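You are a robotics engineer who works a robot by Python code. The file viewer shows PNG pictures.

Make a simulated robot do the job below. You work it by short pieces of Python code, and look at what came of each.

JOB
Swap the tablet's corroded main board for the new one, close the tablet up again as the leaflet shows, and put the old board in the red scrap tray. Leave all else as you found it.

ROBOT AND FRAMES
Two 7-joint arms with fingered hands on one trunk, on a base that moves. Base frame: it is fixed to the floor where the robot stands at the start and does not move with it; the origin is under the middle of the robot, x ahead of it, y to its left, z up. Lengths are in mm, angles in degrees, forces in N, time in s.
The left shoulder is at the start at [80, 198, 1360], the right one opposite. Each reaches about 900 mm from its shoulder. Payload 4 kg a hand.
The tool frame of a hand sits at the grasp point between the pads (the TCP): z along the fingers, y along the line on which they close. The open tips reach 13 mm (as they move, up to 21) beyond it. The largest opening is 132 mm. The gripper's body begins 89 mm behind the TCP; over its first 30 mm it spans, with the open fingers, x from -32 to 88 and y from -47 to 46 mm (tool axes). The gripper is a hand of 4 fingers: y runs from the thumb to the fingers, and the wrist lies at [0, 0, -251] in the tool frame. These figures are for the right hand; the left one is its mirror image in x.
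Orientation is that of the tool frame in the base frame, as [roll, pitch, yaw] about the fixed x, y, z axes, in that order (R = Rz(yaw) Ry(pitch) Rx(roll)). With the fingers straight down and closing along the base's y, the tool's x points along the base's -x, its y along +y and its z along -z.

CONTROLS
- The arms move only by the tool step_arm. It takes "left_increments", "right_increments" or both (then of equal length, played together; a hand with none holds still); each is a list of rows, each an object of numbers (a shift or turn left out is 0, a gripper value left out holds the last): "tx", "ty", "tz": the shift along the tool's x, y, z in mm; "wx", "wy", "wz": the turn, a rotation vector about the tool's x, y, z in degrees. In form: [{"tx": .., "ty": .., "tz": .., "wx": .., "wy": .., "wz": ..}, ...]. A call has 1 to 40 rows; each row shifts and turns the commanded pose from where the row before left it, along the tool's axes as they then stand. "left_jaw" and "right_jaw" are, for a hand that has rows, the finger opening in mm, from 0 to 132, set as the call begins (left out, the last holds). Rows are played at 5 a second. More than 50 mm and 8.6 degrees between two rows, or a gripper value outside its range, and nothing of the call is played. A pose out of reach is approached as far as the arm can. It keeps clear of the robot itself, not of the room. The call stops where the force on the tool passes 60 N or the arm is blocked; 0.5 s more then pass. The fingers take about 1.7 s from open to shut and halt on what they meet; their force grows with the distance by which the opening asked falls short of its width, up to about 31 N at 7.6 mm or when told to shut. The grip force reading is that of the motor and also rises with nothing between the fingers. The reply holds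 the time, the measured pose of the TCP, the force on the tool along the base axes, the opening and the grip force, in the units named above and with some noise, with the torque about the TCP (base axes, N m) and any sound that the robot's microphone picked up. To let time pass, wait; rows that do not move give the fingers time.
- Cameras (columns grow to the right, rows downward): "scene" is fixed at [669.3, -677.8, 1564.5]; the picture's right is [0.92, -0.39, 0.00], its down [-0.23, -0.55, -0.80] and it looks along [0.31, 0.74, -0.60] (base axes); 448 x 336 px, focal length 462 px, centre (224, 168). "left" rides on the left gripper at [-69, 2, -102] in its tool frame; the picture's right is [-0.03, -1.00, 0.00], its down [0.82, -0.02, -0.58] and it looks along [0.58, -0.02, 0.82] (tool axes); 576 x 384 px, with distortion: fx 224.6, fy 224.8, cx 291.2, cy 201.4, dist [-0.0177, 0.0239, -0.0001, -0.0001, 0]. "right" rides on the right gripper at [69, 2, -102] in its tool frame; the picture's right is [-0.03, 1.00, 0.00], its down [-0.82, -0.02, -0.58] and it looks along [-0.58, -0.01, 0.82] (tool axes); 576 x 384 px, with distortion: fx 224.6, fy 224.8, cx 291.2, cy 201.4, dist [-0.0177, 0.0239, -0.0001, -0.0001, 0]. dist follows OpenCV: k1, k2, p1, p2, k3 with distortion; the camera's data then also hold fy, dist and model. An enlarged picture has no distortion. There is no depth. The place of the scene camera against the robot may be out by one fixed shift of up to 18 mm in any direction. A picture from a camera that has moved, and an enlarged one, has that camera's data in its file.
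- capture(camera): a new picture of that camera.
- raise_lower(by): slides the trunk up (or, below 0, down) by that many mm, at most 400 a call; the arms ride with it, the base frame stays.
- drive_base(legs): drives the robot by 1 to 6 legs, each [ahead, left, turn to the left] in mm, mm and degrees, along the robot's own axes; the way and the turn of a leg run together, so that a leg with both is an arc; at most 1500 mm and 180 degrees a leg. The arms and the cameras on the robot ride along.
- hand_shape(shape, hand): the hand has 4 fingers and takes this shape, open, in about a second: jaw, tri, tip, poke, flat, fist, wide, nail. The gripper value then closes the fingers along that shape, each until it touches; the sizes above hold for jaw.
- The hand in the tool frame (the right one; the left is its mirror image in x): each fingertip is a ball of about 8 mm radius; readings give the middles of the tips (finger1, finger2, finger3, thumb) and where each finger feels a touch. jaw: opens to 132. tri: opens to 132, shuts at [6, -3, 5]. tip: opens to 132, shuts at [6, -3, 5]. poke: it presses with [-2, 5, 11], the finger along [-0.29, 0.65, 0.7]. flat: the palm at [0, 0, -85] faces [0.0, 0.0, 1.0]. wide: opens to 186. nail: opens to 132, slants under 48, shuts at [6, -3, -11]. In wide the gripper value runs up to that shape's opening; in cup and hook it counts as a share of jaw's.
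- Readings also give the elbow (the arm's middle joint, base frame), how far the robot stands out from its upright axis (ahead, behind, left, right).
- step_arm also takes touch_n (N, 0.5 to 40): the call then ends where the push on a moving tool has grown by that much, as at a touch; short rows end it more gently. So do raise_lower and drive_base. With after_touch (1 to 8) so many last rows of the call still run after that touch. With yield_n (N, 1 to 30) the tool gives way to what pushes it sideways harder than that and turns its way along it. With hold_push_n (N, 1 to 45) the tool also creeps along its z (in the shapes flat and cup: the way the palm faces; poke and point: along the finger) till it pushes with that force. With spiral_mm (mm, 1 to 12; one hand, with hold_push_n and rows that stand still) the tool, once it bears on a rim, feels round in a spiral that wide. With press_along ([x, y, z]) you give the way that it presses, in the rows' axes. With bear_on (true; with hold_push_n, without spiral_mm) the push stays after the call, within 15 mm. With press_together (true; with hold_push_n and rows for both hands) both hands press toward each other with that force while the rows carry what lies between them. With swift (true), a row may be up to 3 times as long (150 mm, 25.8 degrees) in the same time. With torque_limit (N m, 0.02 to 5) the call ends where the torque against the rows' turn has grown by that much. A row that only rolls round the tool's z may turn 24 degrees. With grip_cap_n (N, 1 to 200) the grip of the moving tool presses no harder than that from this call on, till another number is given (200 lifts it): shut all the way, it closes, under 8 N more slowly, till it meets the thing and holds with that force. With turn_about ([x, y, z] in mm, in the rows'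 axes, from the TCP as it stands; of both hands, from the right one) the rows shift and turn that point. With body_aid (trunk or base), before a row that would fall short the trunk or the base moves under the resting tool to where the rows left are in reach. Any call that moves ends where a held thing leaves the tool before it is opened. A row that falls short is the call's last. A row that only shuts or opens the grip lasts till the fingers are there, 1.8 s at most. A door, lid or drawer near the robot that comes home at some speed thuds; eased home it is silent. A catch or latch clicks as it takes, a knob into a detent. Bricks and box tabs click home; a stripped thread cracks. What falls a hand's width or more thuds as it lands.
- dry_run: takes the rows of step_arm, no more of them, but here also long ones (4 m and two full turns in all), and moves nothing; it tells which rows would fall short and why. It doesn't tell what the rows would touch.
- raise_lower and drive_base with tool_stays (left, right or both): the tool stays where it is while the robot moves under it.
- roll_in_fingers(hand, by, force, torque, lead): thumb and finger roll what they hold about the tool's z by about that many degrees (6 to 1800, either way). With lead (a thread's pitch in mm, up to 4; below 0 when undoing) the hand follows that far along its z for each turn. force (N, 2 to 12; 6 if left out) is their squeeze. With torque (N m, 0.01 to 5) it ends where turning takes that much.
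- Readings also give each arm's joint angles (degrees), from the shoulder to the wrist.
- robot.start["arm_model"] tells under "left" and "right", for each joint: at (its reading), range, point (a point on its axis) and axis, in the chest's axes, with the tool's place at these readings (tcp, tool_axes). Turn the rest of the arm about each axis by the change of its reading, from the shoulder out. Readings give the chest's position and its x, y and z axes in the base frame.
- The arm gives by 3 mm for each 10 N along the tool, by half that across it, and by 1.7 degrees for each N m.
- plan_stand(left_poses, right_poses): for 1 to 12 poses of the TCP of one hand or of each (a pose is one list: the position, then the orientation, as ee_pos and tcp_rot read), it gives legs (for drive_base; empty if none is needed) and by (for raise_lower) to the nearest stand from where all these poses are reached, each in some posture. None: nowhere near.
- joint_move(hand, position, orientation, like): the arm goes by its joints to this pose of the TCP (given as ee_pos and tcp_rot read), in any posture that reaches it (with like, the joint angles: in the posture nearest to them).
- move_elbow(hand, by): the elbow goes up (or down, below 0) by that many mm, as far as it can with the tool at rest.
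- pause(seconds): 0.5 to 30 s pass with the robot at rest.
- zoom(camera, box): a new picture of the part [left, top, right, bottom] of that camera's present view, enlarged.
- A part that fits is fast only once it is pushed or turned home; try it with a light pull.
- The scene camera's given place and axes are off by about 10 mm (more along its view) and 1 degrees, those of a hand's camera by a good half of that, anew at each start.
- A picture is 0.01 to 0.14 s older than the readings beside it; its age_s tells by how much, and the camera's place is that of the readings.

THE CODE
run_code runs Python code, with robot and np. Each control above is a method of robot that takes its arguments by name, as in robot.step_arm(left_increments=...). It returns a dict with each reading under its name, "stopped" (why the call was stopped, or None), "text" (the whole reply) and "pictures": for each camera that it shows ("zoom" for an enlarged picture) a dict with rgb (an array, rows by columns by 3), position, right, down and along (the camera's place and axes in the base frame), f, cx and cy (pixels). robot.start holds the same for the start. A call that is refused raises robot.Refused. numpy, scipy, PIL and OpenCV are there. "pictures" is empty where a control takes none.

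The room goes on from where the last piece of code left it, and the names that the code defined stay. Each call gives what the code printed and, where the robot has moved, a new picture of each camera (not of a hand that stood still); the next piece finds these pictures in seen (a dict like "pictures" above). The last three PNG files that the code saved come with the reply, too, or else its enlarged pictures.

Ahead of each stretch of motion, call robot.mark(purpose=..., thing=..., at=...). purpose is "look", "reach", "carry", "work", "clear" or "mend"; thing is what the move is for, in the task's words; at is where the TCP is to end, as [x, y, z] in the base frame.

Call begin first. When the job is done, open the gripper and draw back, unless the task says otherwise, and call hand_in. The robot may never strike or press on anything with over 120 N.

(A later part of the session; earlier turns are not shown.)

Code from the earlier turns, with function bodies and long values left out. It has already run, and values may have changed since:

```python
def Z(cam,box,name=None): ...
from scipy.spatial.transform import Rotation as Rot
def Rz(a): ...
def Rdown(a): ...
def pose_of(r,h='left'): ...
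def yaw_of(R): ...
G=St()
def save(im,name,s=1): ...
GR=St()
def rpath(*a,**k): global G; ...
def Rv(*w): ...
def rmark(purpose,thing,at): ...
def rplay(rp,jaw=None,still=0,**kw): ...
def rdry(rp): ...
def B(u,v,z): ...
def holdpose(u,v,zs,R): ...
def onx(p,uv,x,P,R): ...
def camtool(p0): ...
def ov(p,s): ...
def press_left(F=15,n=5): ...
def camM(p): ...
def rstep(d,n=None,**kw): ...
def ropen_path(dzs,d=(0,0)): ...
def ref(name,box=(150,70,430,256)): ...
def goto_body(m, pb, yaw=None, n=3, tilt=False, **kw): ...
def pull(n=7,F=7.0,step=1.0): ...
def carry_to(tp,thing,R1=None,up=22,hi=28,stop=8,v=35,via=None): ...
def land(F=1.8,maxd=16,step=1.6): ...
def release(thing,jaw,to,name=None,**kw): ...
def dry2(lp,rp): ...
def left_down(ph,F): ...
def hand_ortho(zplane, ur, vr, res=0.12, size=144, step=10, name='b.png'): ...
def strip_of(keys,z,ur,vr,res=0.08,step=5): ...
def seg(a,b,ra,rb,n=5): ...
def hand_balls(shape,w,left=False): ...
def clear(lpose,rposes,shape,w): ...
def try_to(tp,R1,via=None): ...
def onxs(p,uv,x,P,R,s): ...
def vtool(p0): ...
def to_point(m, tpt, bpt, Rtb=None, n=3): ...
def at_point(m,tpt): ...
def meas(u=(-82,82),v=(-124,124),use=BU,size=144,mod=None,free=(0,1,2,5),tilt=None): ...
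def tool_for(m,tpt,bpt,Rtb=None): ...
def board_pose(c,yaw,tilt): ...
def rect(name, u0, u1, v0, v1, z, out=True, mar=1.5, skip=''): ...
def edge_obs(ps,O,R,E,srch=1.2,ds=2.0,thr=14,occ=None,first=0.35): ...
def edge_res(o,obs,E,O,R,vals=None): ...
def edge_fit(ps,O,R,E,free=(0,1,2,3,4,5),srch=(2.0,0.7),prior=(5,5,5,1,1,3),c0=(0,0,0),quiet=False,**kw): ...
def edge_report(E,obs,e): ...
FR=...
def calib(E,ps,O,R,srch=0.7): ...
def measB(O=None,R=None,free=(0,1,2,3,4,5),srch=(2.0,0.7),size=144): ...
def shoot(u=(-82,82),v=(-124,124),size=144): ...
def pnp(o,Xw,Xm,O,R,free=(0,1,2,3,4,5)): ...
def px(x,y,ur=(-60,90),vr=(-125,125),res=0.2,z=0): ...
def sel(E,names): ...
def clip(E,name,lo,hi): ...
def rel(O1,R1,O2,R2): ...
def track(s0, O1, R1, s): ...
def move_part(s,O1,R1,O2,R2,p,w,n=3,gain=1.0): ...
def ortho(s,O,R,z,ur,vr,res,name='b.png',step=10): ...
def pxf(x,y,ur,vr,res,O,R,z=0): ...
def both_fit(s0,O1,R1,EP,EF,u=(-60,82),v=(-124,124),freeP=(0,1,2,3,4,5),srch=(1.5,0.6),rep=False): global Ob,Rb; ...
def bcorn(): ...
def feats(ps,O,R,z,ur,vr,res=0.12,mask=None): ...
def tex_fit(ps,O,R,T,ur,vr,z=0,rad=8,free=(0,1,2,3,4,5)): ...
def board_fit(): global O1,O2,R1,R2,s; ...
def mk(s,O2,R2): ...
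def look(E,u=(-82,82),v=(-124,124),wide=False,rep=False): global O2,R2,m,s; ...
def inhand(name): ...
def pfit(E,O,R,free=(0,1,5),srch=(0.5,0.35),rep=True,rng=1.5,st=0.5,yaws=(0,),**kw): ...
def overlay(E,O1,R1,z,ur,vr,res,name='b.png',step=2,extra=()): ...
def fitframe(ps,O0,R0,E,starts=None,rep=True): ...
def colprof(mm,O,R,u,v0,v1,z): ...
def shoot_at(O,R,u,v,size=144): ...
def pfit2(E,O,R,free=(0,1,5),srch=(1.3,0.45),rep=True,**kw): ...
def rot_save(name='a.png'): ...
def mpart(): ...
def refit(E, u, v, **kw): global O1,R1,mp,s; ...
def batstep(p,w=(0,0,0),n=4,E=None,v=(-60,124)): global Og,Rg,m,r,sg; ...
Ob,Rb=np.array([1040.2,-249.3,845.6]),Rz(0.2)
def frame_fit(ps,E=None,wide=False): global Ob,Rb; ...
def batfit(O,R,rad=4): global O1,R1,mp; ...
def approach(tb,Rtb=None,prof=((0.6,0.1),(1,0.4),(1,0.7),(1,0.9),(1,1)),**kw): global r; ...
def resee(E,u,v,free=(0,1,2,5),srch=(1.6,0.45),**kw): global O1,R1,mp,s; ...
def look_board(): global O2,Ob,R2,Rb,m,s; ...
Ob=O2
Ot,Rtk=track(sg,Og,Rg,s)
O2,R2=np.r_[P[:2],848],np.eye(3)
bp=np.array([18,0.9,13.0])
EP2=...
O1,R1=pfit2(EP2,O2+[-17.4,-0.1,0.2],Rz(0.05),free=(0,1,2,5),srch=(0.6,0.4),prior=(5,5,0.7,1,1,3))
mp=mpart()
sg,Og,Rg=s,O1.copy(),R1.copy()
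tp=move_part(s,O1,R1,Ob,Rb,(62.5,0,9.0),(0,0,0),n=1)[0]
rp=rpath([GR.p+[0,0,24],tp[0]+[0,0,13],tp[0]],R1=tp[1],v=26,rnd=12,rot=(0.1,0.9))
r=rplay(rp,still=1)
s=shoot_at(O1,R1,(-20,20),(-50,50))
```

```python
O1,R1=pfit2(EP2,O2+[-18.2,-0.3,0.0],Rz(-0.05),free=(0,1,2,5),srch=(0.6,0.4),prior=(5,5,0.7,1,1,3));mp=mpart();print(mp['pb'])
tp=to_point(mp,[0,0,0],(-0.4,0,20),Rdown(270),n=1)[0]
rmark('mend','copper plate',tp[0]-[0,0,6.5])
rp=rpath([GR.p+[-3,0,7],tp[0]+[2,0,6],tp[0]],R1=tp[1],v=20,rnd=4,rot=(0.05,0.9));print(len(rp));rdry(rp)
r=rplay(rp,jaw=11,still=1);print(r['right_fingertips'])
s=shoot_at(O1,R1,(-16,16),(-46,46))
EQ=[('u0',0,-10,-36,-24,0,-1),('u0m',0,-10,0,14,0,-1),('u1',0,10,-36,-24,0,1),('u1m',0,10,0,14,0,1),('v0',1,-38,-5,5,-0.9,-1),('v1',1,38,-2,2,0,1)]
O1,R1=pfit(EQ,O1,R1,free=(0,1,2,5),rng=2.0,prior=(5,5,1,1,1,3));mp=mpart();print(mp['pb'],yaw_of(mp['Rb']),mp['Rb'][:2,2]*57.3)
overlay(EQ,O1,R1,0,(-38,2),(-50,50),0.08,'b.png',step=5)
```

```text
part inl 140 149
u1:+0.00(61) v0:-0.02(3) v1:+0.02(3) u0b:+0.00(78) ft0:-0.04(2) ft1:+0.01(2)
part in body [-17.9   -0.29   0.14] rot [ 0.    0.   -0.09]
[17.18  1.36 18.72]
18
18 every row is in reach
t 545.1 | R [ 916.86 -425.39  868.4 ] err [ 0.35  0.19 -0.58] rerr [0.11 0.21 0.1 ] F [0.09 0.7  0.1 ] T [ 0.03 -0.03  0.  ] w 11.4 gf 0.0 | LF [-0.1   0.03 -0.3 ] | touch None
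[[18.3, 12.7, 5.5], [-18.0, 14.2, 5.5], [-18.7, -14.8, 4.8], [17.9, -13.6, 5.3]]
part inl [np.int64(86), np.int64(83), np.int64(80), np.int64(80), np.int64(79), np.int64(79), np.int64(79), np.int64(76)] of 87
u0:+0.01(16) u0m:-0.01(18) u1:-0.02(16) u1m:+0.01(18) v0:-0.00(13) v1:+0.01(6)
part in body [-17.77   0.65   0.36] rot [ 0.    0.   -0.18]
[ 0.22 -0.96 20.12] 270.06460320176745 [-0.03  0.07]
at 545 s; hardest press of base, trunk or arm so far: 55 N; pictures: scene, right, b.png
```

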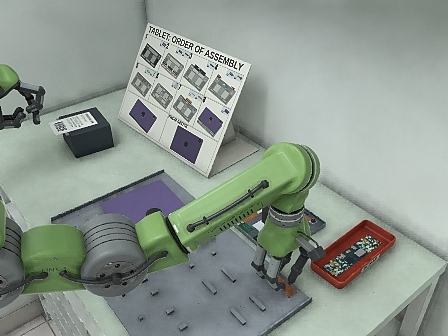

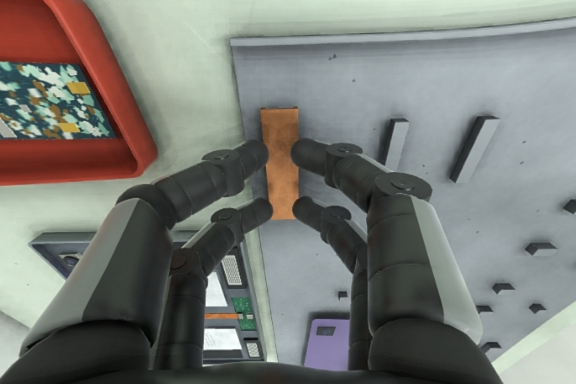

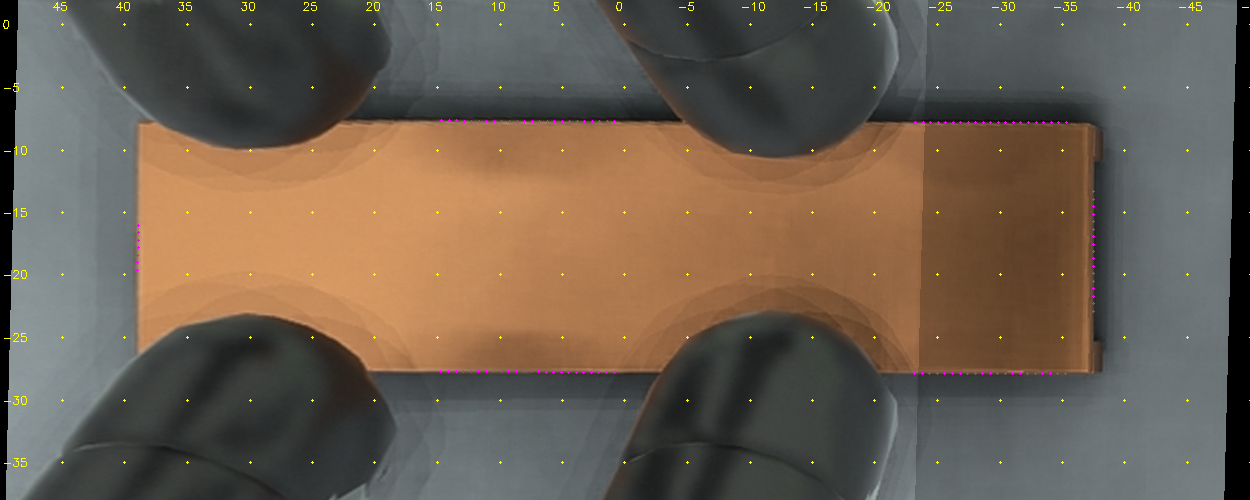

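```python
approach((-0.5,0,13.0),Rdown(270))
s=shoot_at(O1,R1,(-16,16),(-46,46));O1,R1=pfit(EQ,O1,R1,free=(0,1,2,5),rng=2.0,prior=(5,5,1,1,1,3));mp=mpart();print(mp['pb'],yaw_of(mp['Rb']),mp['Rb'][:2,2]*57.3)
if 12.2<mp['pb'][2]<13.55:
    r=rplay([],jaw=0,still=6,grip_cap_n=10);print(r['right_fingertips'])
    s=shoot_at(O1,R1,(-16,16),(-46,46));O1,R1=pfit(EQ,O1,R1,free=(0,1,2,5),rng=2.0,yaws=(-1.5,0,1.5),prior=(5,5,1,1,1,3));mp=mpart();print(mp['pb'],yaw_of(mp['Rb']),mp['Rb'][:2,2]*57.3)
overlay(EQ,O1,R1,0,(-38,2),(-50,50),0.08,'b.png',step=5)
```

```text
[-0.71  0.97 -7.12]
t 546.4 | R [ 915.9  -425.13  861.3 ] err [ 0.1  -0.51 -0.56] rerr [0.19 0.24 0.16] F [ 0.47 -0.55 -0.6 ] T [ 0.01 -0.   -0.02] w 11.4 gf 0.0 | LF [-0.02 -0.82  0.  ] | touch None
[[18.3, 12.7, 5.5], [-18.0, 14.2, 5.5], [-18.7, -14.8, 4.8], [17.9, -13.6, 5.3]]
part inl [np.int64(87), np.int64(87), np.int64(81), np.int64(81), np.int64(77), np.int64(76), np.int64(76), np.int64(76)] of 87
u0:+0.02(16) u0m:+0.01(18) u1:-0.02(16) u1m:+0.01(18) v0:-0.01(13) v1:+0.00(6)
part in body [-17.46   0.61   0.46] rot [ 0.    0.   -0.15]
[-0.04  0.42 13.13] 270.01407207466826 [-0.12 -0.01]
t 548.4 | R [ 915.93 -425.03  861.6 ] err [ 0.13 -0.41 -0.26] rerr [0.19 0.24 0.16] F [-0.07  0.3   0.27] T [-0.02  0.01 -0.01] w 3.8 gf 9.8 | LF [ 0.02  0.12 -0.01] | touch [[16.3, 9.0, 14.1], [-14.7, 9.5, 14.2], [-15.7, -11.2, 14.3], [20.4, -10.9, 13.5]]
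[[18.3, 10.8, 5.2], [-17.4, 9.5, 6.0], [-18.4, -12.1, 4.9], [17.5, -8.9, 4.6]]
part inl [np.int64(83), np.int64(82), np.int64(82), np.int64(82), np.int64(78), np.int64(78), np.int64(78), np.int64(74)] of 87
u0:+0.00(16) u0m:-0.07(18) u1:-0.00(16) u1m:+0.04(18) v0:+0.04(13) v1:-0.03(6)
part in body [-16.78   1.18   0.38] rot [ 0.    0.   -0.27]
[-0.66 -0.16 13.5 ] 270.1406170729734 [-0.09 -0.01]
at 548 s; hardest press of base, trunk or arm so far: 55 N; pictures: scene, right, b.png
```

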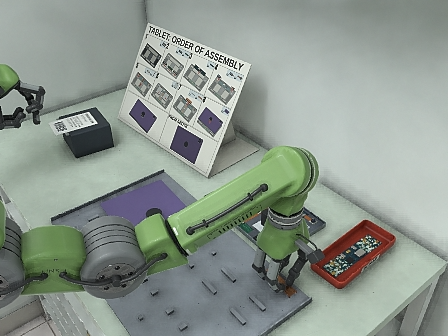

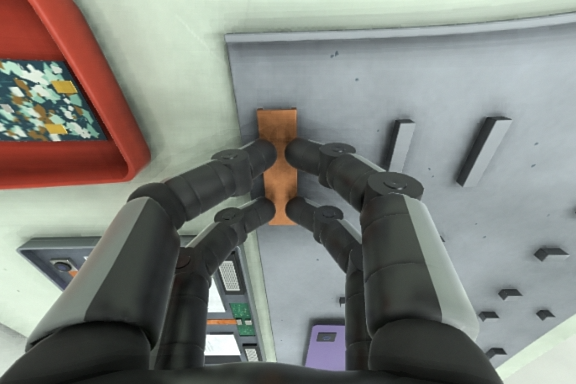

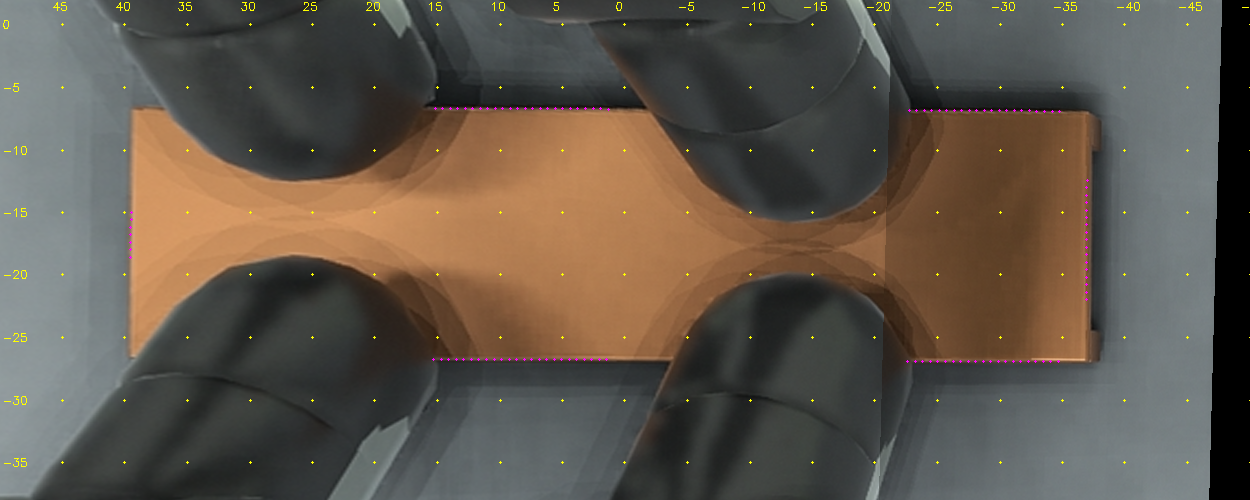

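```python
sg,Og,Rg=s,O1.copy(),R1.copy()
tp=move_part(s,O1,R1,Ob,Rb,(62.3,0,9.0),(0,0,0),n=1)[0]
p0=GR.p.copy();q0=GR.p.copy();GR.p=p0+[0,0,4]
rp=[(p0+[0,0,1.5],GR.R),(p0+[0,0,4],GR.R)]+rpath([p0+[0,0,19],tp[0]+[0,0,9],tp[0]],R1=tp[1],v=22,rnd=9,rot=(0.1,0.9));GR.p=q0;print(len(rp))
rmark('carry','copper plate',tp[0]-[0,0,5.7])
r=rplay(rp,still=1);print(r['right_fingertips'])
if not r['stopped']:
    look_board()
    Ot,Rtk=track(sg,Og,Rg,s);rel(Ot,Rtk,O2,R2)
    O1,R1=pfit(EQ,Ot,Rtk,free=(0,1,2,5),rng=1.0,yaws=(-1,0,1),prior=(5,5,0.5,1,1,3));mp=mpart();print(mp['pb'])
    overlay(EQ,O1,R1,0,(30,85),(-80,80),0.12,'a.png',step=5,extra=[(sel(FR,['brd']),O2,R2,(0,255,255))])
```

```text
tool step [178.76 175.25   5.91] [ 0.    0.   -0.24]
18
t 551.2 | R [1005.74 -333.92  879.2 ] err [0. 0. 0.] rerr [0. 0. 0.] F [-0.28 -0.65 -0.4 ] T [ 0.01 -0.01 -0.02] w 0.0 gf 5.6 | LF [-0.16  0.56 -0.4 ] | touch None
   ! stopped in row 12 (right hand): the held thing left the tool; the commanded pose is now the measured one
[[18.3, 8.1, 5.7], [-17.0, 6.5, 6.0], [-18.3, -7.6, 6.4], [18.2, -6.2, 6.2]]
at 551 s; hardest press of base, trunk or arm so far: 55 N; pictures: scene, right
```

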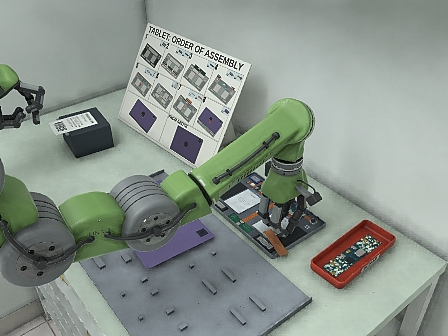

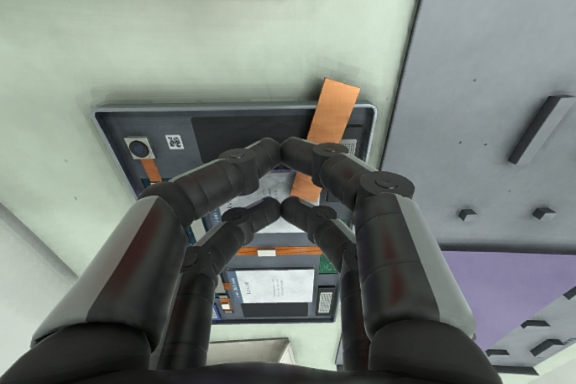

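```python
EFP=sel(FR,['padR.u1','padR.v0','padR.v1','padL.u','padL.v1','qr','brd.v0','batL.v0'])
m=look(EFP,(-82,82),(-150,124),wide=True,rep=True)
save(s['full'],'c.png',2)
ortho(s,O2,R2,6,(-85,10),(-150,-40),0.1,'a.png',step=5)
z=Z('scene',[240,205,310,265]);save(z,'b.png',2)
```

```text
frame n 185 inl 155 med 0.033 [1034.22 -248.49  845.92] [ 0.12 -0.09 -0.63]
batL.v0:-0.01(41) brd.v0:+0.13(10) padL.u0:-0.03(13) padL.u1:+0.03(13) padL.v1:-0.00(36) padR.u1:+0.00(13) padR.v0:-0.01(35) padR.v1:+0.34(8) qr.u0:-0.00(4) qr.u1:-0.13(4) qr.v0:+0.06(4) qr.v1:-0.04(4)
tool in body [-25.34 -85.66  33.15] yaw 270.52 [-0.46 -0.06]
at 551 s; hardest press of base, trunk or arm so far: 55 N; pictures: c.png, a.png, b.png
```

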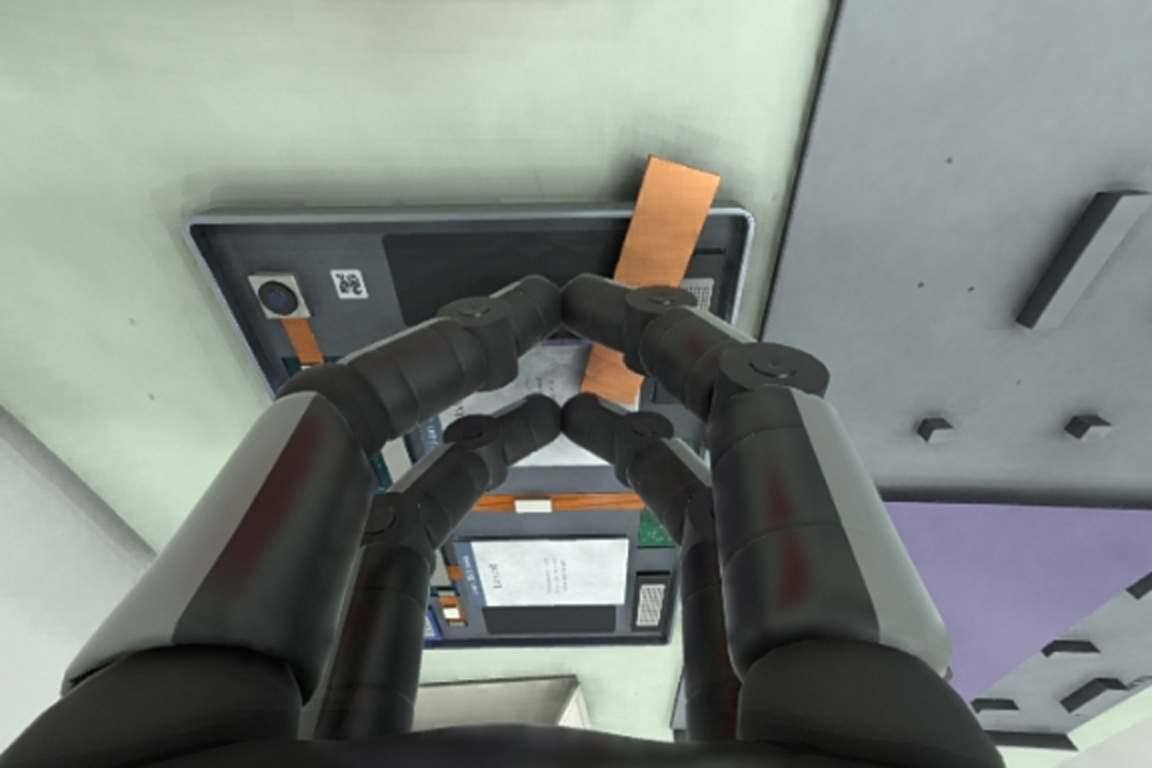

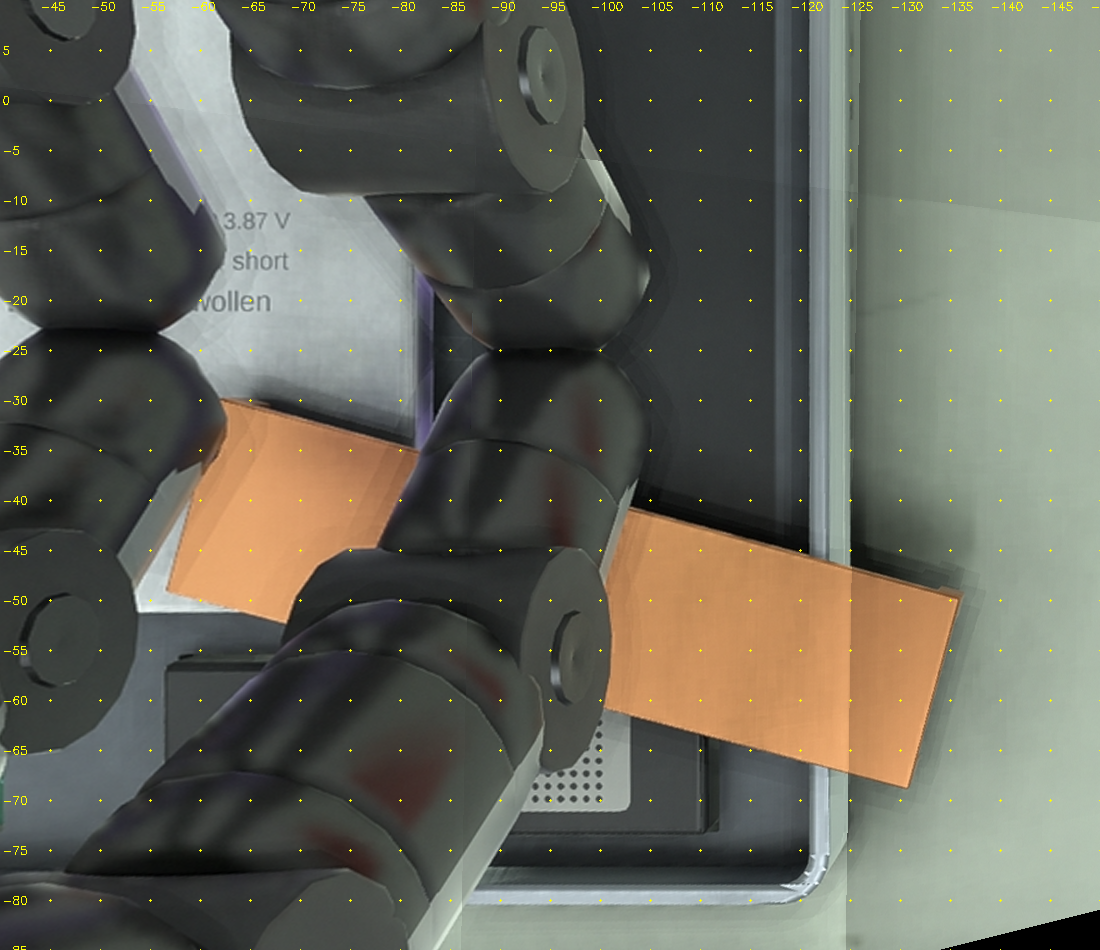

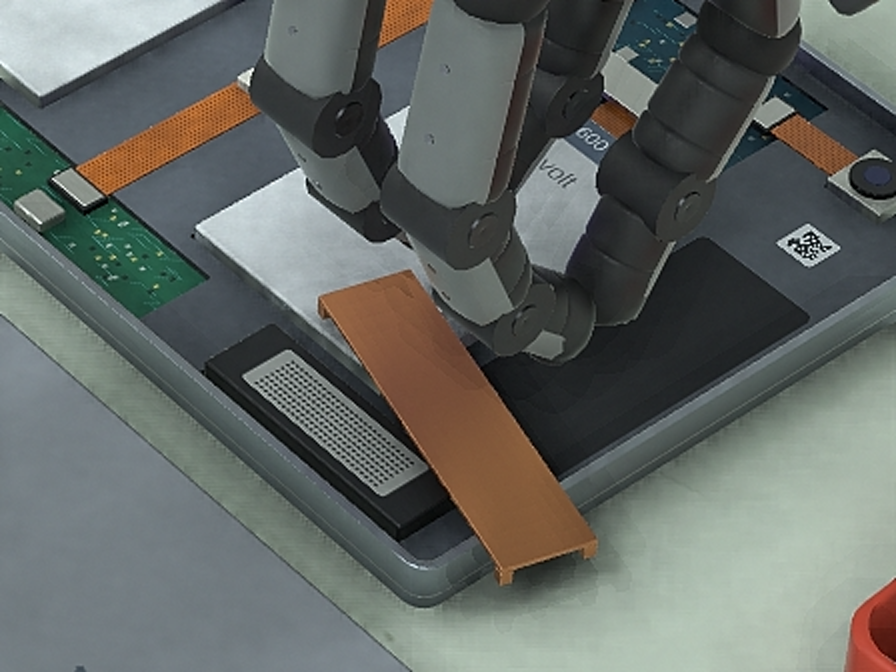

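```python
EQ1=[('u0',0,-10,-36,-12,0,-1),('u1',0,10,-36,-10,0,1),('u1b',0,10,20,33,0,1),('u0b',0,-10,28,36,0,-1),('v0',1,-38,-5,5,-0.2,-1),('v1',1,38,-9,0,0,1)]
O1,R1=pfit2(EQ1,O2+R2@[-49.3,-96.5,6.6],R2@Rz(-14.8)@Rv(1.2,0,0),free=(0,1,2,5),srch=(1.0,0.45),prior=(5,5,0.5,1,1,3));mp=mpart()
overlay(EQ1,O1,R1,6,(-85,10),(-150,-40),0.1,'a.png',step=5)
tp=to_point(mp,[0,0,0],(-0.3,10,8),Rdown(270),n=1)[0];print(tp[0]-GR.p)
rmark('mend','copper plate',tp[0]-[0,0,12])
r=robot.hand_shape(shape='nail',hand='right');G.last=r
d=tp[0]-GR.p;w=Rot.from_matrix(tp[1]@GR.R.T).as_rotvec()
rp=[(GR.p+d*np.array([a,a,b]),Rot.from_rotvec(w*a).as_matrix()@GR.R) for a,b in [(0.1,0),(0.25,0),(0.42,0),(0.6,0.02),(0.76,0.08),(0.9,0.2),(0.97,0.4),(1,0.65),(1,0.88),(1,1)]]
r=rplay(rp,jaw=20,still=1);print(r['right_fingertips'])
pp=R2.T@(O1-O2);Rp=R2.T@R1
m=look(EFP,(-82,82),(-150,124),wide=True)
O1,R1=pfit(EQ1,O2+R2@pp,R2@Rp,free=(0,1,2,3,5),rng=1.0,prior=(5,5,0.5,0.5,1,3));mp=mpart();print(mp['pb'],yaw_of(mp['Rb']),mp['Rb'][:2,2]*57.3)
overlay(EQ1,O1,R1,6,(-85,10),(-150,-40),0.1,'b.png',step=5)
```

```text
part inl 95 108
u0:+0.01(31) u1:-0.01(31) u1b:+0.02(17) u0b:-0.04(11) v0:+0.00(13) v1:+0.11(5)
part in body [-49.12 -96.69   7.07] rot [  1.19  -0.16 -15.28]
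[-21.47  -1.2  -17.9 ]
t 554.8 | R [ 985.24 -334.87  861.9 ] err [0.97 0.24 0.6 ] rerr [-0.22 -0.12  0.1 ] F [0.64 0.44 0.  ] T [ 0.01 -0.    0.02] w 21.0 gf 0.1 | LF [ 0.63  0.03 -0.3 ] | touch None
[[17.4, 17.6, -10.8], [-18.6, 17.7, -11.3], [-18.2, -18.4, -11.0], [18.1, -18.4, -11.1]]
frame n 169 inl 133 med 0.031 [1032.29 -249.49  845.2 ] [ 0.02 -0.01 -0.62]
tool in body [-46.08 -87.    15.1 ] yaw 254.71 [0.31 0.97]
part inl [np.int64(101), np.int64(101), np.int64(100), np.int64(100), np.int64(96), np.int64(96), np.int64(94), np.int64(94)] of 117
u0:-0.00(31) u1:-0.01(33) u1b:+0.00(17) u0b:+0.04(11) v0:-0.00(13) v1:+0.01(12)
part in body [-49.34 -96.89   6.55] rot [  1.4   -0.13 -15.3 ]
[ 0.52 10.61  8.29] 270.01080327242414 [ 0.1  -0.39]
at 555 s; hardest press of base, trunk or arm so far: 55 N; pictures: scene, right, a.png, b.png
```

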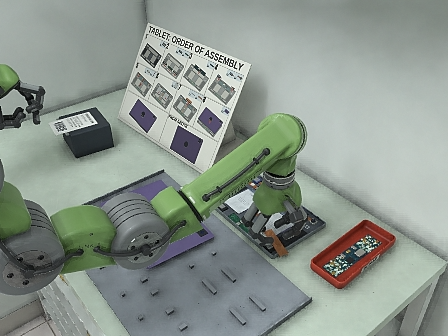

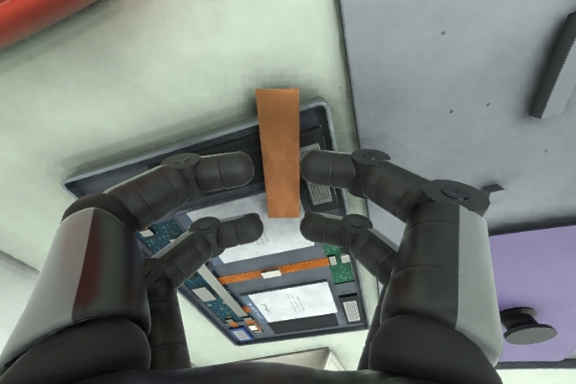

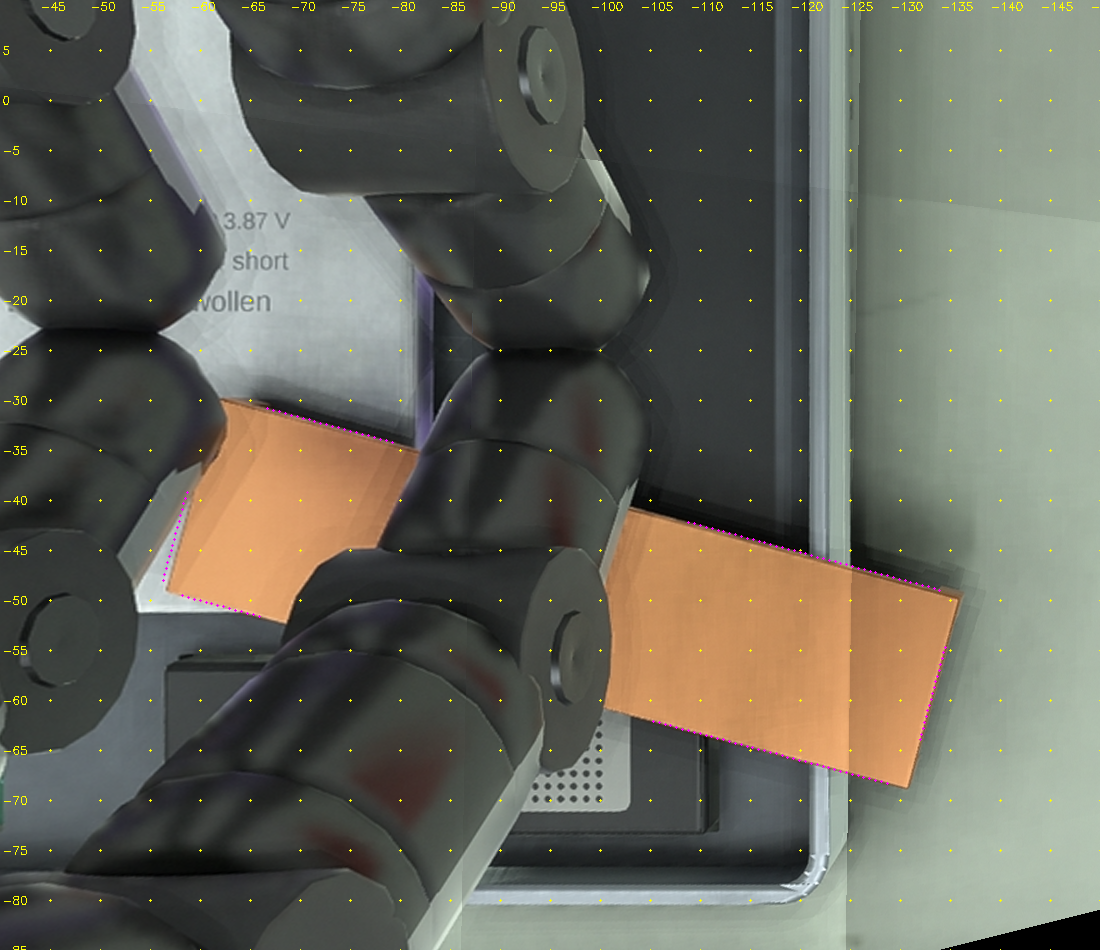

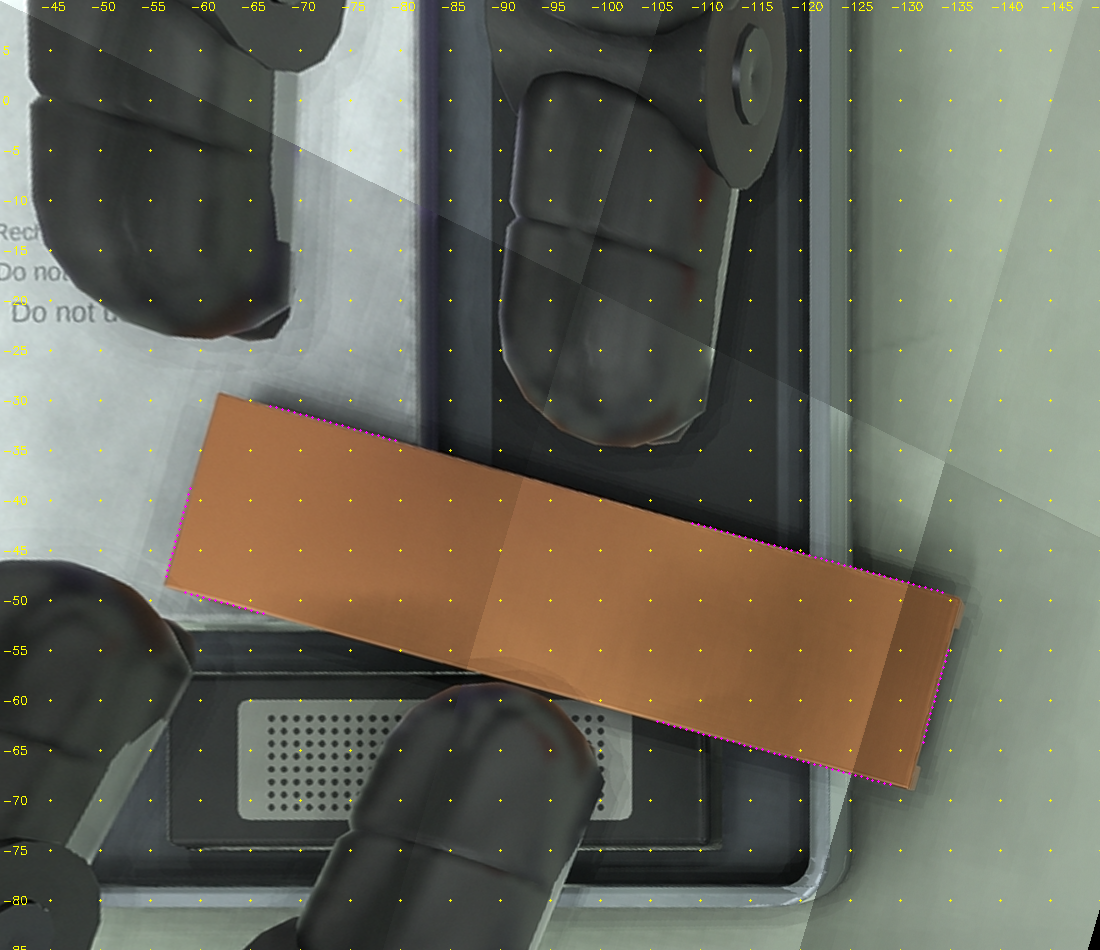

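```python
approach((-0.3,10,-4.5),Rdown(270),prof=((0.6,0.1),(1,0.35),(1,0.62),(1,0.84),(1,0.95),(1,1)))
EQ2=[('u0',0,-10,-36,-20,0,-1),('u0m',0,-10,8,20,0,-1),('u1',0,10,-36,-20,0,1),('u1m',0,10,8,20,0,1),('v0',1,-38,-5,5,-0.9,-1),('v1',1,38,-3,3,0,1)]
s=shoot_at(O1,R1,(-16,16),(-46,46));O1,R1=pfit(EQ2,O1,R1,free=(0,1,2,5),rng=2.0,prior=(5,5,1,1,1,3));mp=mpart();print(mp['pb'],yaw_of(mp['Rb']),mp['Rb'][:2,2]*57.3)
overlay(EQ2,O1,R1,6,(-85,10),(-150,-40),0.1,'b.png',step=5)
```

```text
[ -0.88  -0.05 -12.8 ]
t 556.4 | R [ 984.32 -335.97  847.8 ] err [ 0.92 -0.8  -0.69] rerr [-0.2  -0.12  0.11] F [0.68 0.95 0.3 ] T [-0.02  0.01  0.01] w 20.4 gf 0.1 | LF [ 0.39 -0.11  0.7 ] | touch None
[[17.4, 17.6, -10.8], [-18.6, 17.7, -11.3], [-18.2, -18.4, -11.0], [18.5, -18.4, -11.6]]
part inl [np.int64(87), np.int64(87), np.int64(87), np.int64(79), np.int64(79), np.int64(79), np.int64(73), np.int64(60)] of 95
u0:-0.01(21) u0m:-0.01(16) u1:-0.00(21) u1m:+0.01(16) v0:+0.00(13) v1:-0.01(8)
part in body [-48.68 -97.13   5.98] rot [  1.4   -0.13 -15.23]
[-0.56  9.8  -4.08] 270.00799336155524 [0.24 0.04]
at 556 s; hardest press of base, trunk or arm so far: 55 N; pictures: scene, right, b.png
```

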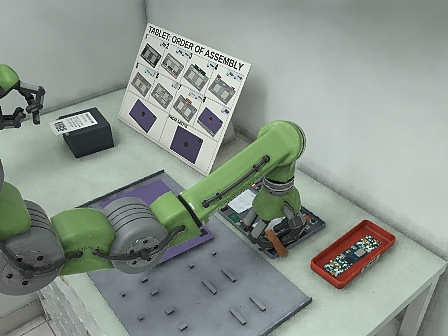

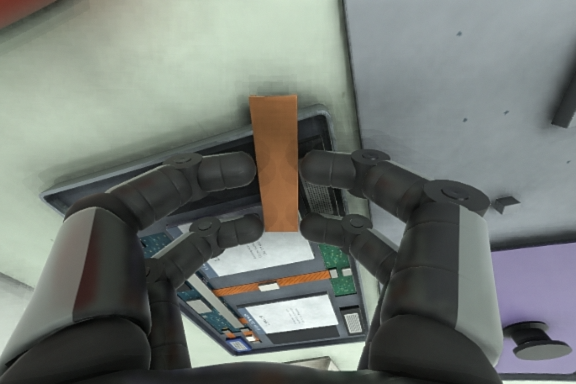

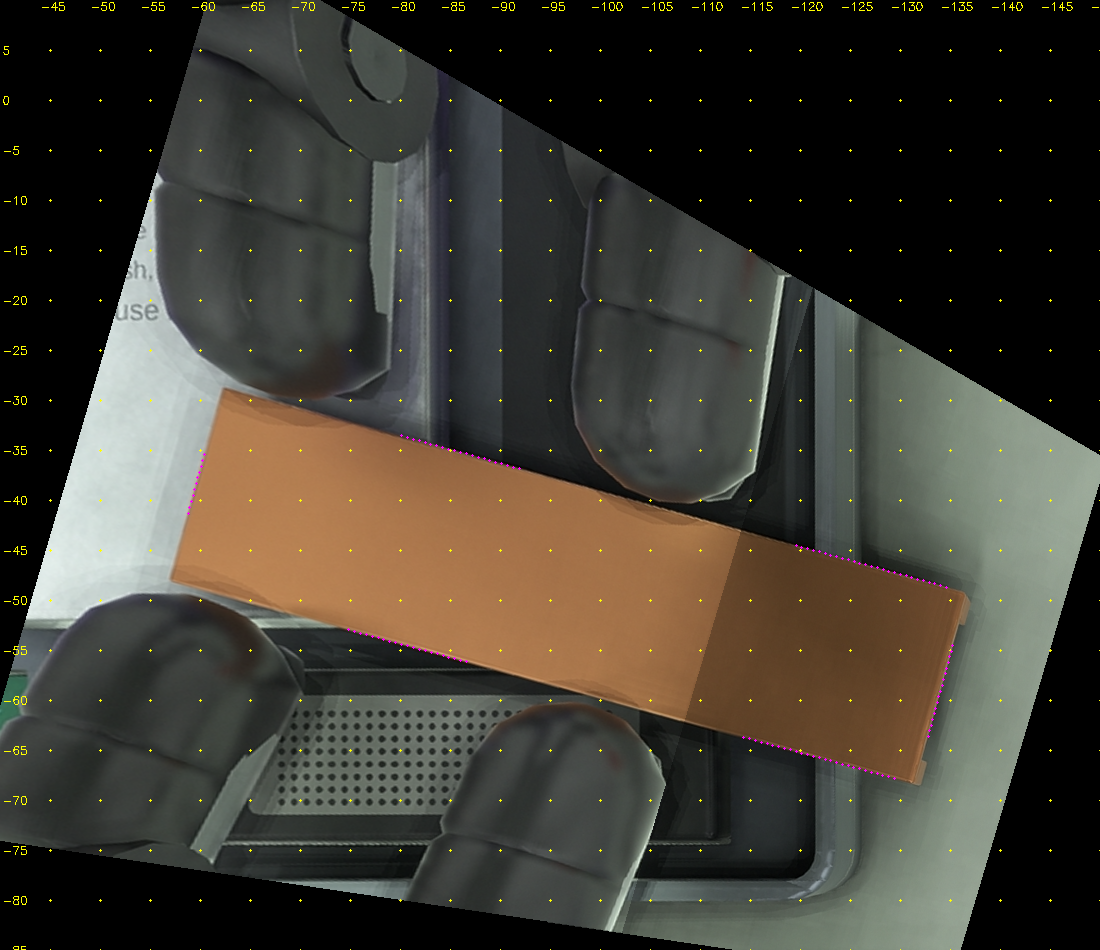

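```python
r=rplay([(GR.p+[0,0,-0.6],GR.R)],jaw=0,still=7,grip_cap_n=8);print(r['right_fingertips'])
s=shoot_at(O1,R1,(-16,16),(-46,46));O1,R1=pfit(EQ2,O1,R1,free=(0,1,2,3,5),rng=1.5,yaws=(-1.5,0,1.5),prior=(5,5,1,0.5,1,3));mp=mpart();print(mp['pb'],yaw_of(mp['Rb']),mp['Rb'][:2,2]*57.3)
overlay(EQ2,O1,R1,6,(-85,10),(-150,-40),0.1,'b.png',step=5)
```

```text
t 558.8 | R [ 984.52 -335.61  847.7 ] err [ 1.13 -0.44 -0.19] rerr [-0.04 -0.27  0.11] F [-0.37 -0.7   2.38] T [ 0.02 -0.01  0.04] w 14.1 gf 7.8 | LF [-0.02 -0.05  0.04] | touch [[18.4, 9.4, -4.1], [-18.9, 9.5, -2.7], [-19.3, -9.5, -3.1], [16.2, -10.2, -4.3]]
[[18.0, 15.1, -10.7], [-17.2, 15.3, -11.0], [-18.5, -15.7, -10.9], [18.4, -15.8, -11.0]]
part inl [np.int64(87), np.int64(86), np.int64(83), np.int64(80), np.int64(80), np.int64(80), np.int64(78), np.int64(68)] of 95
u0:-0.06(21) u0m:+0.04(16) u1:+0.01(21) u1m:-0.08(16) v0:-0.01(13) v1:+0.00(8)
part in body [-49.47 -97.83   6.41] rot [  2.43   0.02 -15.25]
[ 0.17 10.93 -4.92] 270.02047938448766 [ 0.54 -0.87]
at 559 s; hardest press of base, trunk or arm so far: 55 N; pictures: scene, right, b.png
```

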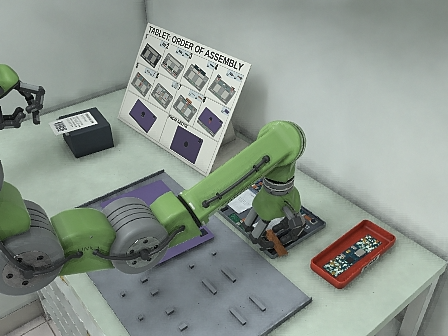

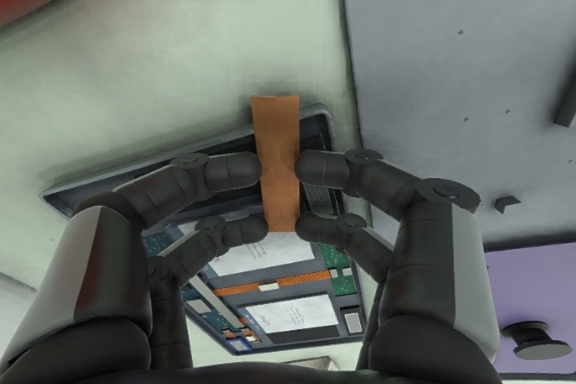

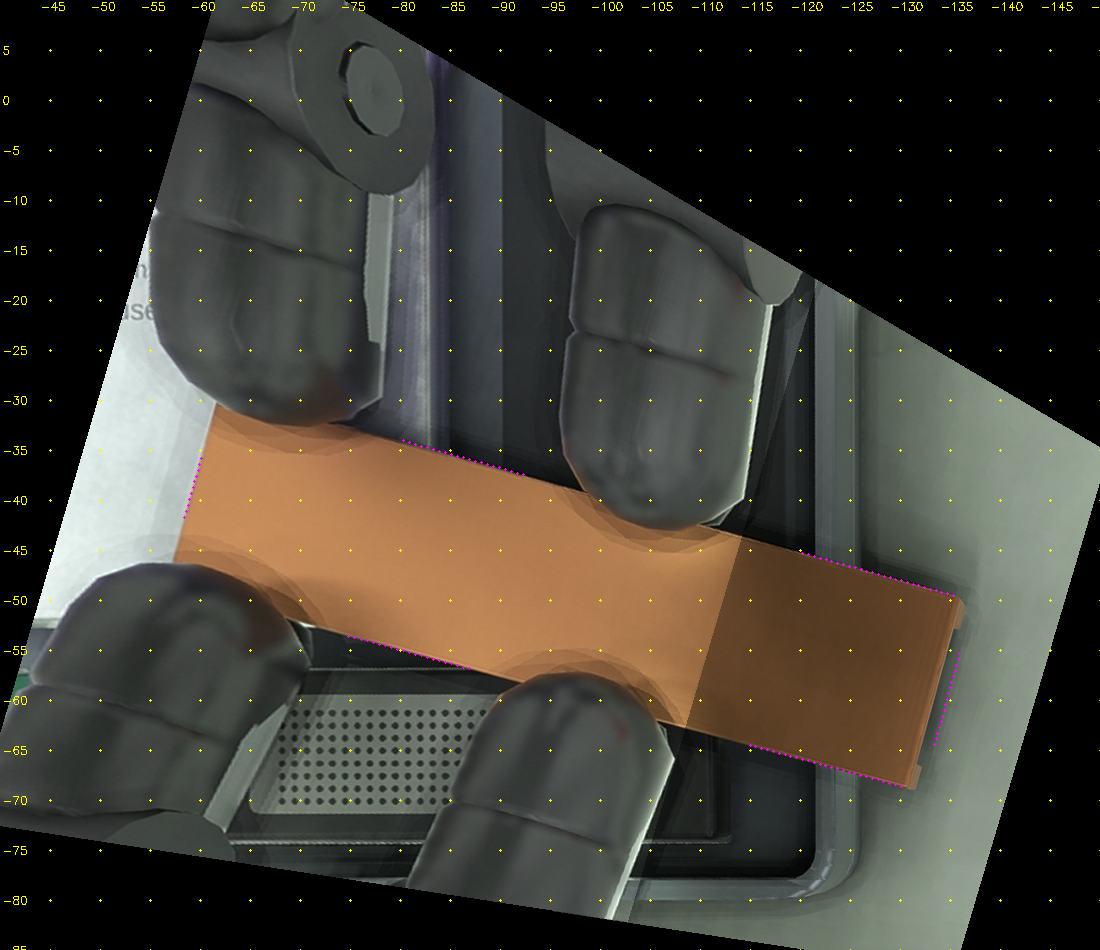

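```python
O1,R1=pfit2(EQ2,O1+R1@[0,1.1,-0.4],R2@Rz(-15.25)@Rv(1.4,0,0),free=(0,1,2,5),srch=(0.5,0.35),prior=(5,5,0.5,1,1,3));mp=mpart();print(mp['pb'])
sg,Og,Rg=s,O1.copy(),R1.copy()
tp=move_part(s,O1,R1,Ob,Rb,(62.3,0,11.0),(0,-3.5,0),n=1)[0]
p0=GR.p.copy();q0=GR.p.copy();GR.p=p0+[0,0,4]
rp=[(p0+[0,0,1.5],GR.R),(p0+[0,0,4],GR.R)]+rpath([p0+[0,0,11],tp[0]+[0,0,5],tp[0]],R1=tp[1],v=17,rnd=6,rot=(0.1,0.9));GR.p=q0;print(len(rp))
rmark('carry','copper plate',tp[0]-[0,0,5.7])
r=rplay(rp,still=1);print(r['right_fingertips'])
if not r['stopped']:
    look_board()
    Ot,Rtk=track(sg,Og,Rg,s);rel(Ot,Rtk,O2,R2)
    O1,R1=pfit(EQ2,Ot,Rtk,free=(0,1,2,5),rng=1.0,yaws=(-1,0,1),prior=(5,5,0.5,1,1,3));mp=mpart();print(mp['pb'])
    overlay(EQ2,O1,R1,0,(30,85),(-80,80),0.12,'a.png',step=5,extra=[(sel(FR,['brd']),O2,R2,(0,255,255))])
```

```text
part inl 85 95
u0:-0.07(21) u0m:-0.01(16) u1:+0.02(21) u1m:+0.03(16) v0:+0.02(13) v1:-0.03(8)
part in body [-49.11 -96.6    5.82] rot [  1.39  -0.19 -15.3 ]
[ 0.12  9.75 -4.1 ]
tool step [110.11  95.7    5.  ] [-1.92 -3.26 15.25]
14
t 561.9 | R [1094.54 -239.72  851.6 ] err [ 1.04 -0.26 -1.29] rerr [-0.24  0.13  0.2 ] F [-0.25 -0.14 -0.7 ] T [ 0.   -0.03  0.02] w 14.2 gf 7.4 | LF [ 0.29 -0.08 -0.4 ] | touch [[19.1, 9.5, -3.4], [-19.3, 9.7, -3.5], [-18.3, -9.8, -2.6], [16.9, -10.3, -3.9]]
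[[18.0, 15.1, -10.7], [-17.2, 15.3, -11.0], [-18.5, -15.7, -10.9], [18.4, -15.8, -11.0]]
tex n 136 91 med 0.008
tex n 101 93 med 0.009
body [1033.15 -249.24  846.04] [-0.   -0.03 -0.55] tool in body [61.58  9.79  6.29] yaw 269.98 [ 3.37 -0.03]
part in body [61.23  0.06 10.41] rot [-0.16 -3.17 -0.08]
part inl [np.int64(78), np.int64(70), np.int64(70), np.int64(70), np.int64(66), np.int64(66), np.int64(65), np.int64(63)] of 95
u0:-0.05(21) u0m:-0.01(16) u1:+0.08(21) u1m:+0.07(16) v0:+0.03(13) v1:-0.04(8)
part in body [61.33  0.01 10.34] rot [-0.21 -3.17  0.1 ]
[ 0.04  9.8  -4.02]
at 562 s; hardest press of base, trunk or arm so far: 55 N; pictures: scene, right, a.png
```

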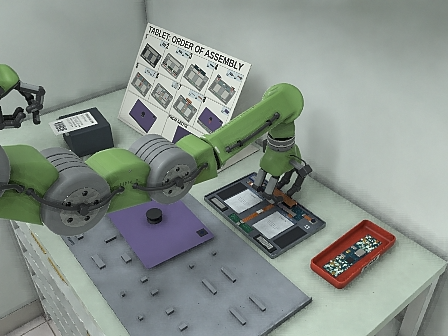

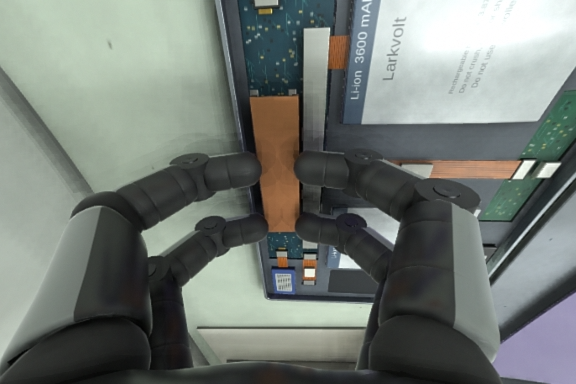

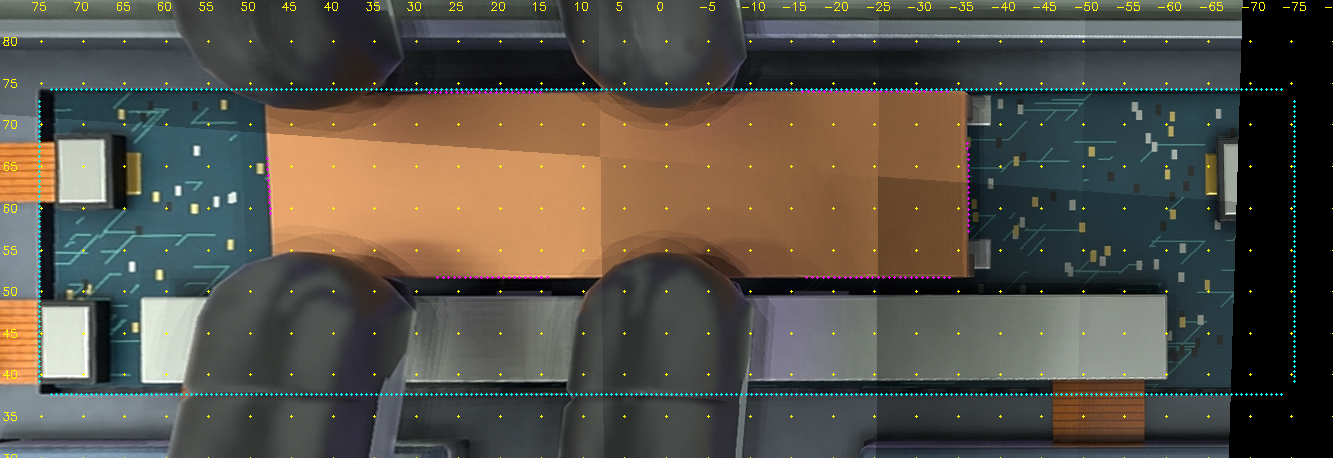

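```python
def pstep(p,w,n=4,**kw):
    global sg,Og,Rg,r,O1,R1,mp
    sg,Og,Rg=s,O1.copy(),R1.copy()
    r=rplay(move_part(s,O1,R1,O2,R2,p,w,n=n),still=1,**kw);print(r['right_fingertips'])
    look_board();Ot,Rtk=track(sg,Og,Rg,s);rel(Ot,Rtk,O2,R2)
    O1,R1=pfit2(EQ2,Ot,Rtk,free=(0,1,2,5),srch=(0.5,0.35),prior=(5,5,0.3,1,1,3));mp=mpart();print(mp['pb'])
    overlay(EQ2,O1,R1,0,(30,85),(-80,80),0.12,'a.png',step=5,extra=[(sel(FR,['brd']),O2,R2,(0,255,255))])
pstep((62.85,0,6.2),(0,-3.6,0))
```

```text
tool step [ 1.57 -0.01 -4.1 ] [ 0.21 -0.43 -0.09]
t 563.0 | R [1096.02 -238.16  847.2 ] err [ 0.95  1.32 -1.59] rerr [0.04 0.26 0.09] F [0.01 0.41 0.7 ] T [ 0.01 -0.    0.01] w 14.2 gf 8.2 | LF [-0.79  1.26  0.2 ] | touch [[18.1, 10.8, -3.4], [-20.3, 9.5, -3.3], [-18.3, -9.7, -3.0], [17.4, -9.7, -4.1]]
[[18.0, 15.1, -10.7], [-17.2, 15.3, -11.0], [-18.5, -15.7, -10.9], [18.4, -15.8, -11.0]]
tex n 130 88 med 0.008
tex n 97 88 med 0.008
body [1033.24 -248.95  845.17] [ 0.15  0.43 -0.48] tool in body [63.28 10.94  2.41] yaw 269.93 [4.02 0.41]
part in body [62.97  1.13  6.38] rot [ 0.24 -3.82  0.03]
part inl 94 95
u0:-0.06(21) u0m:-0.01(16) u1:+0.05(21) u1m:+0.01(16) v0:+0.02(13) v1:-0.04(8)
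part in body [62.99  1.16  6.34] rot [ 0.24 -3.82  0.03]
[ 0.02  9.77 -3.99]
at 563 s; hardest press of base, trunk or arm so far: 55 N; pictures: scene, right, a.png
```

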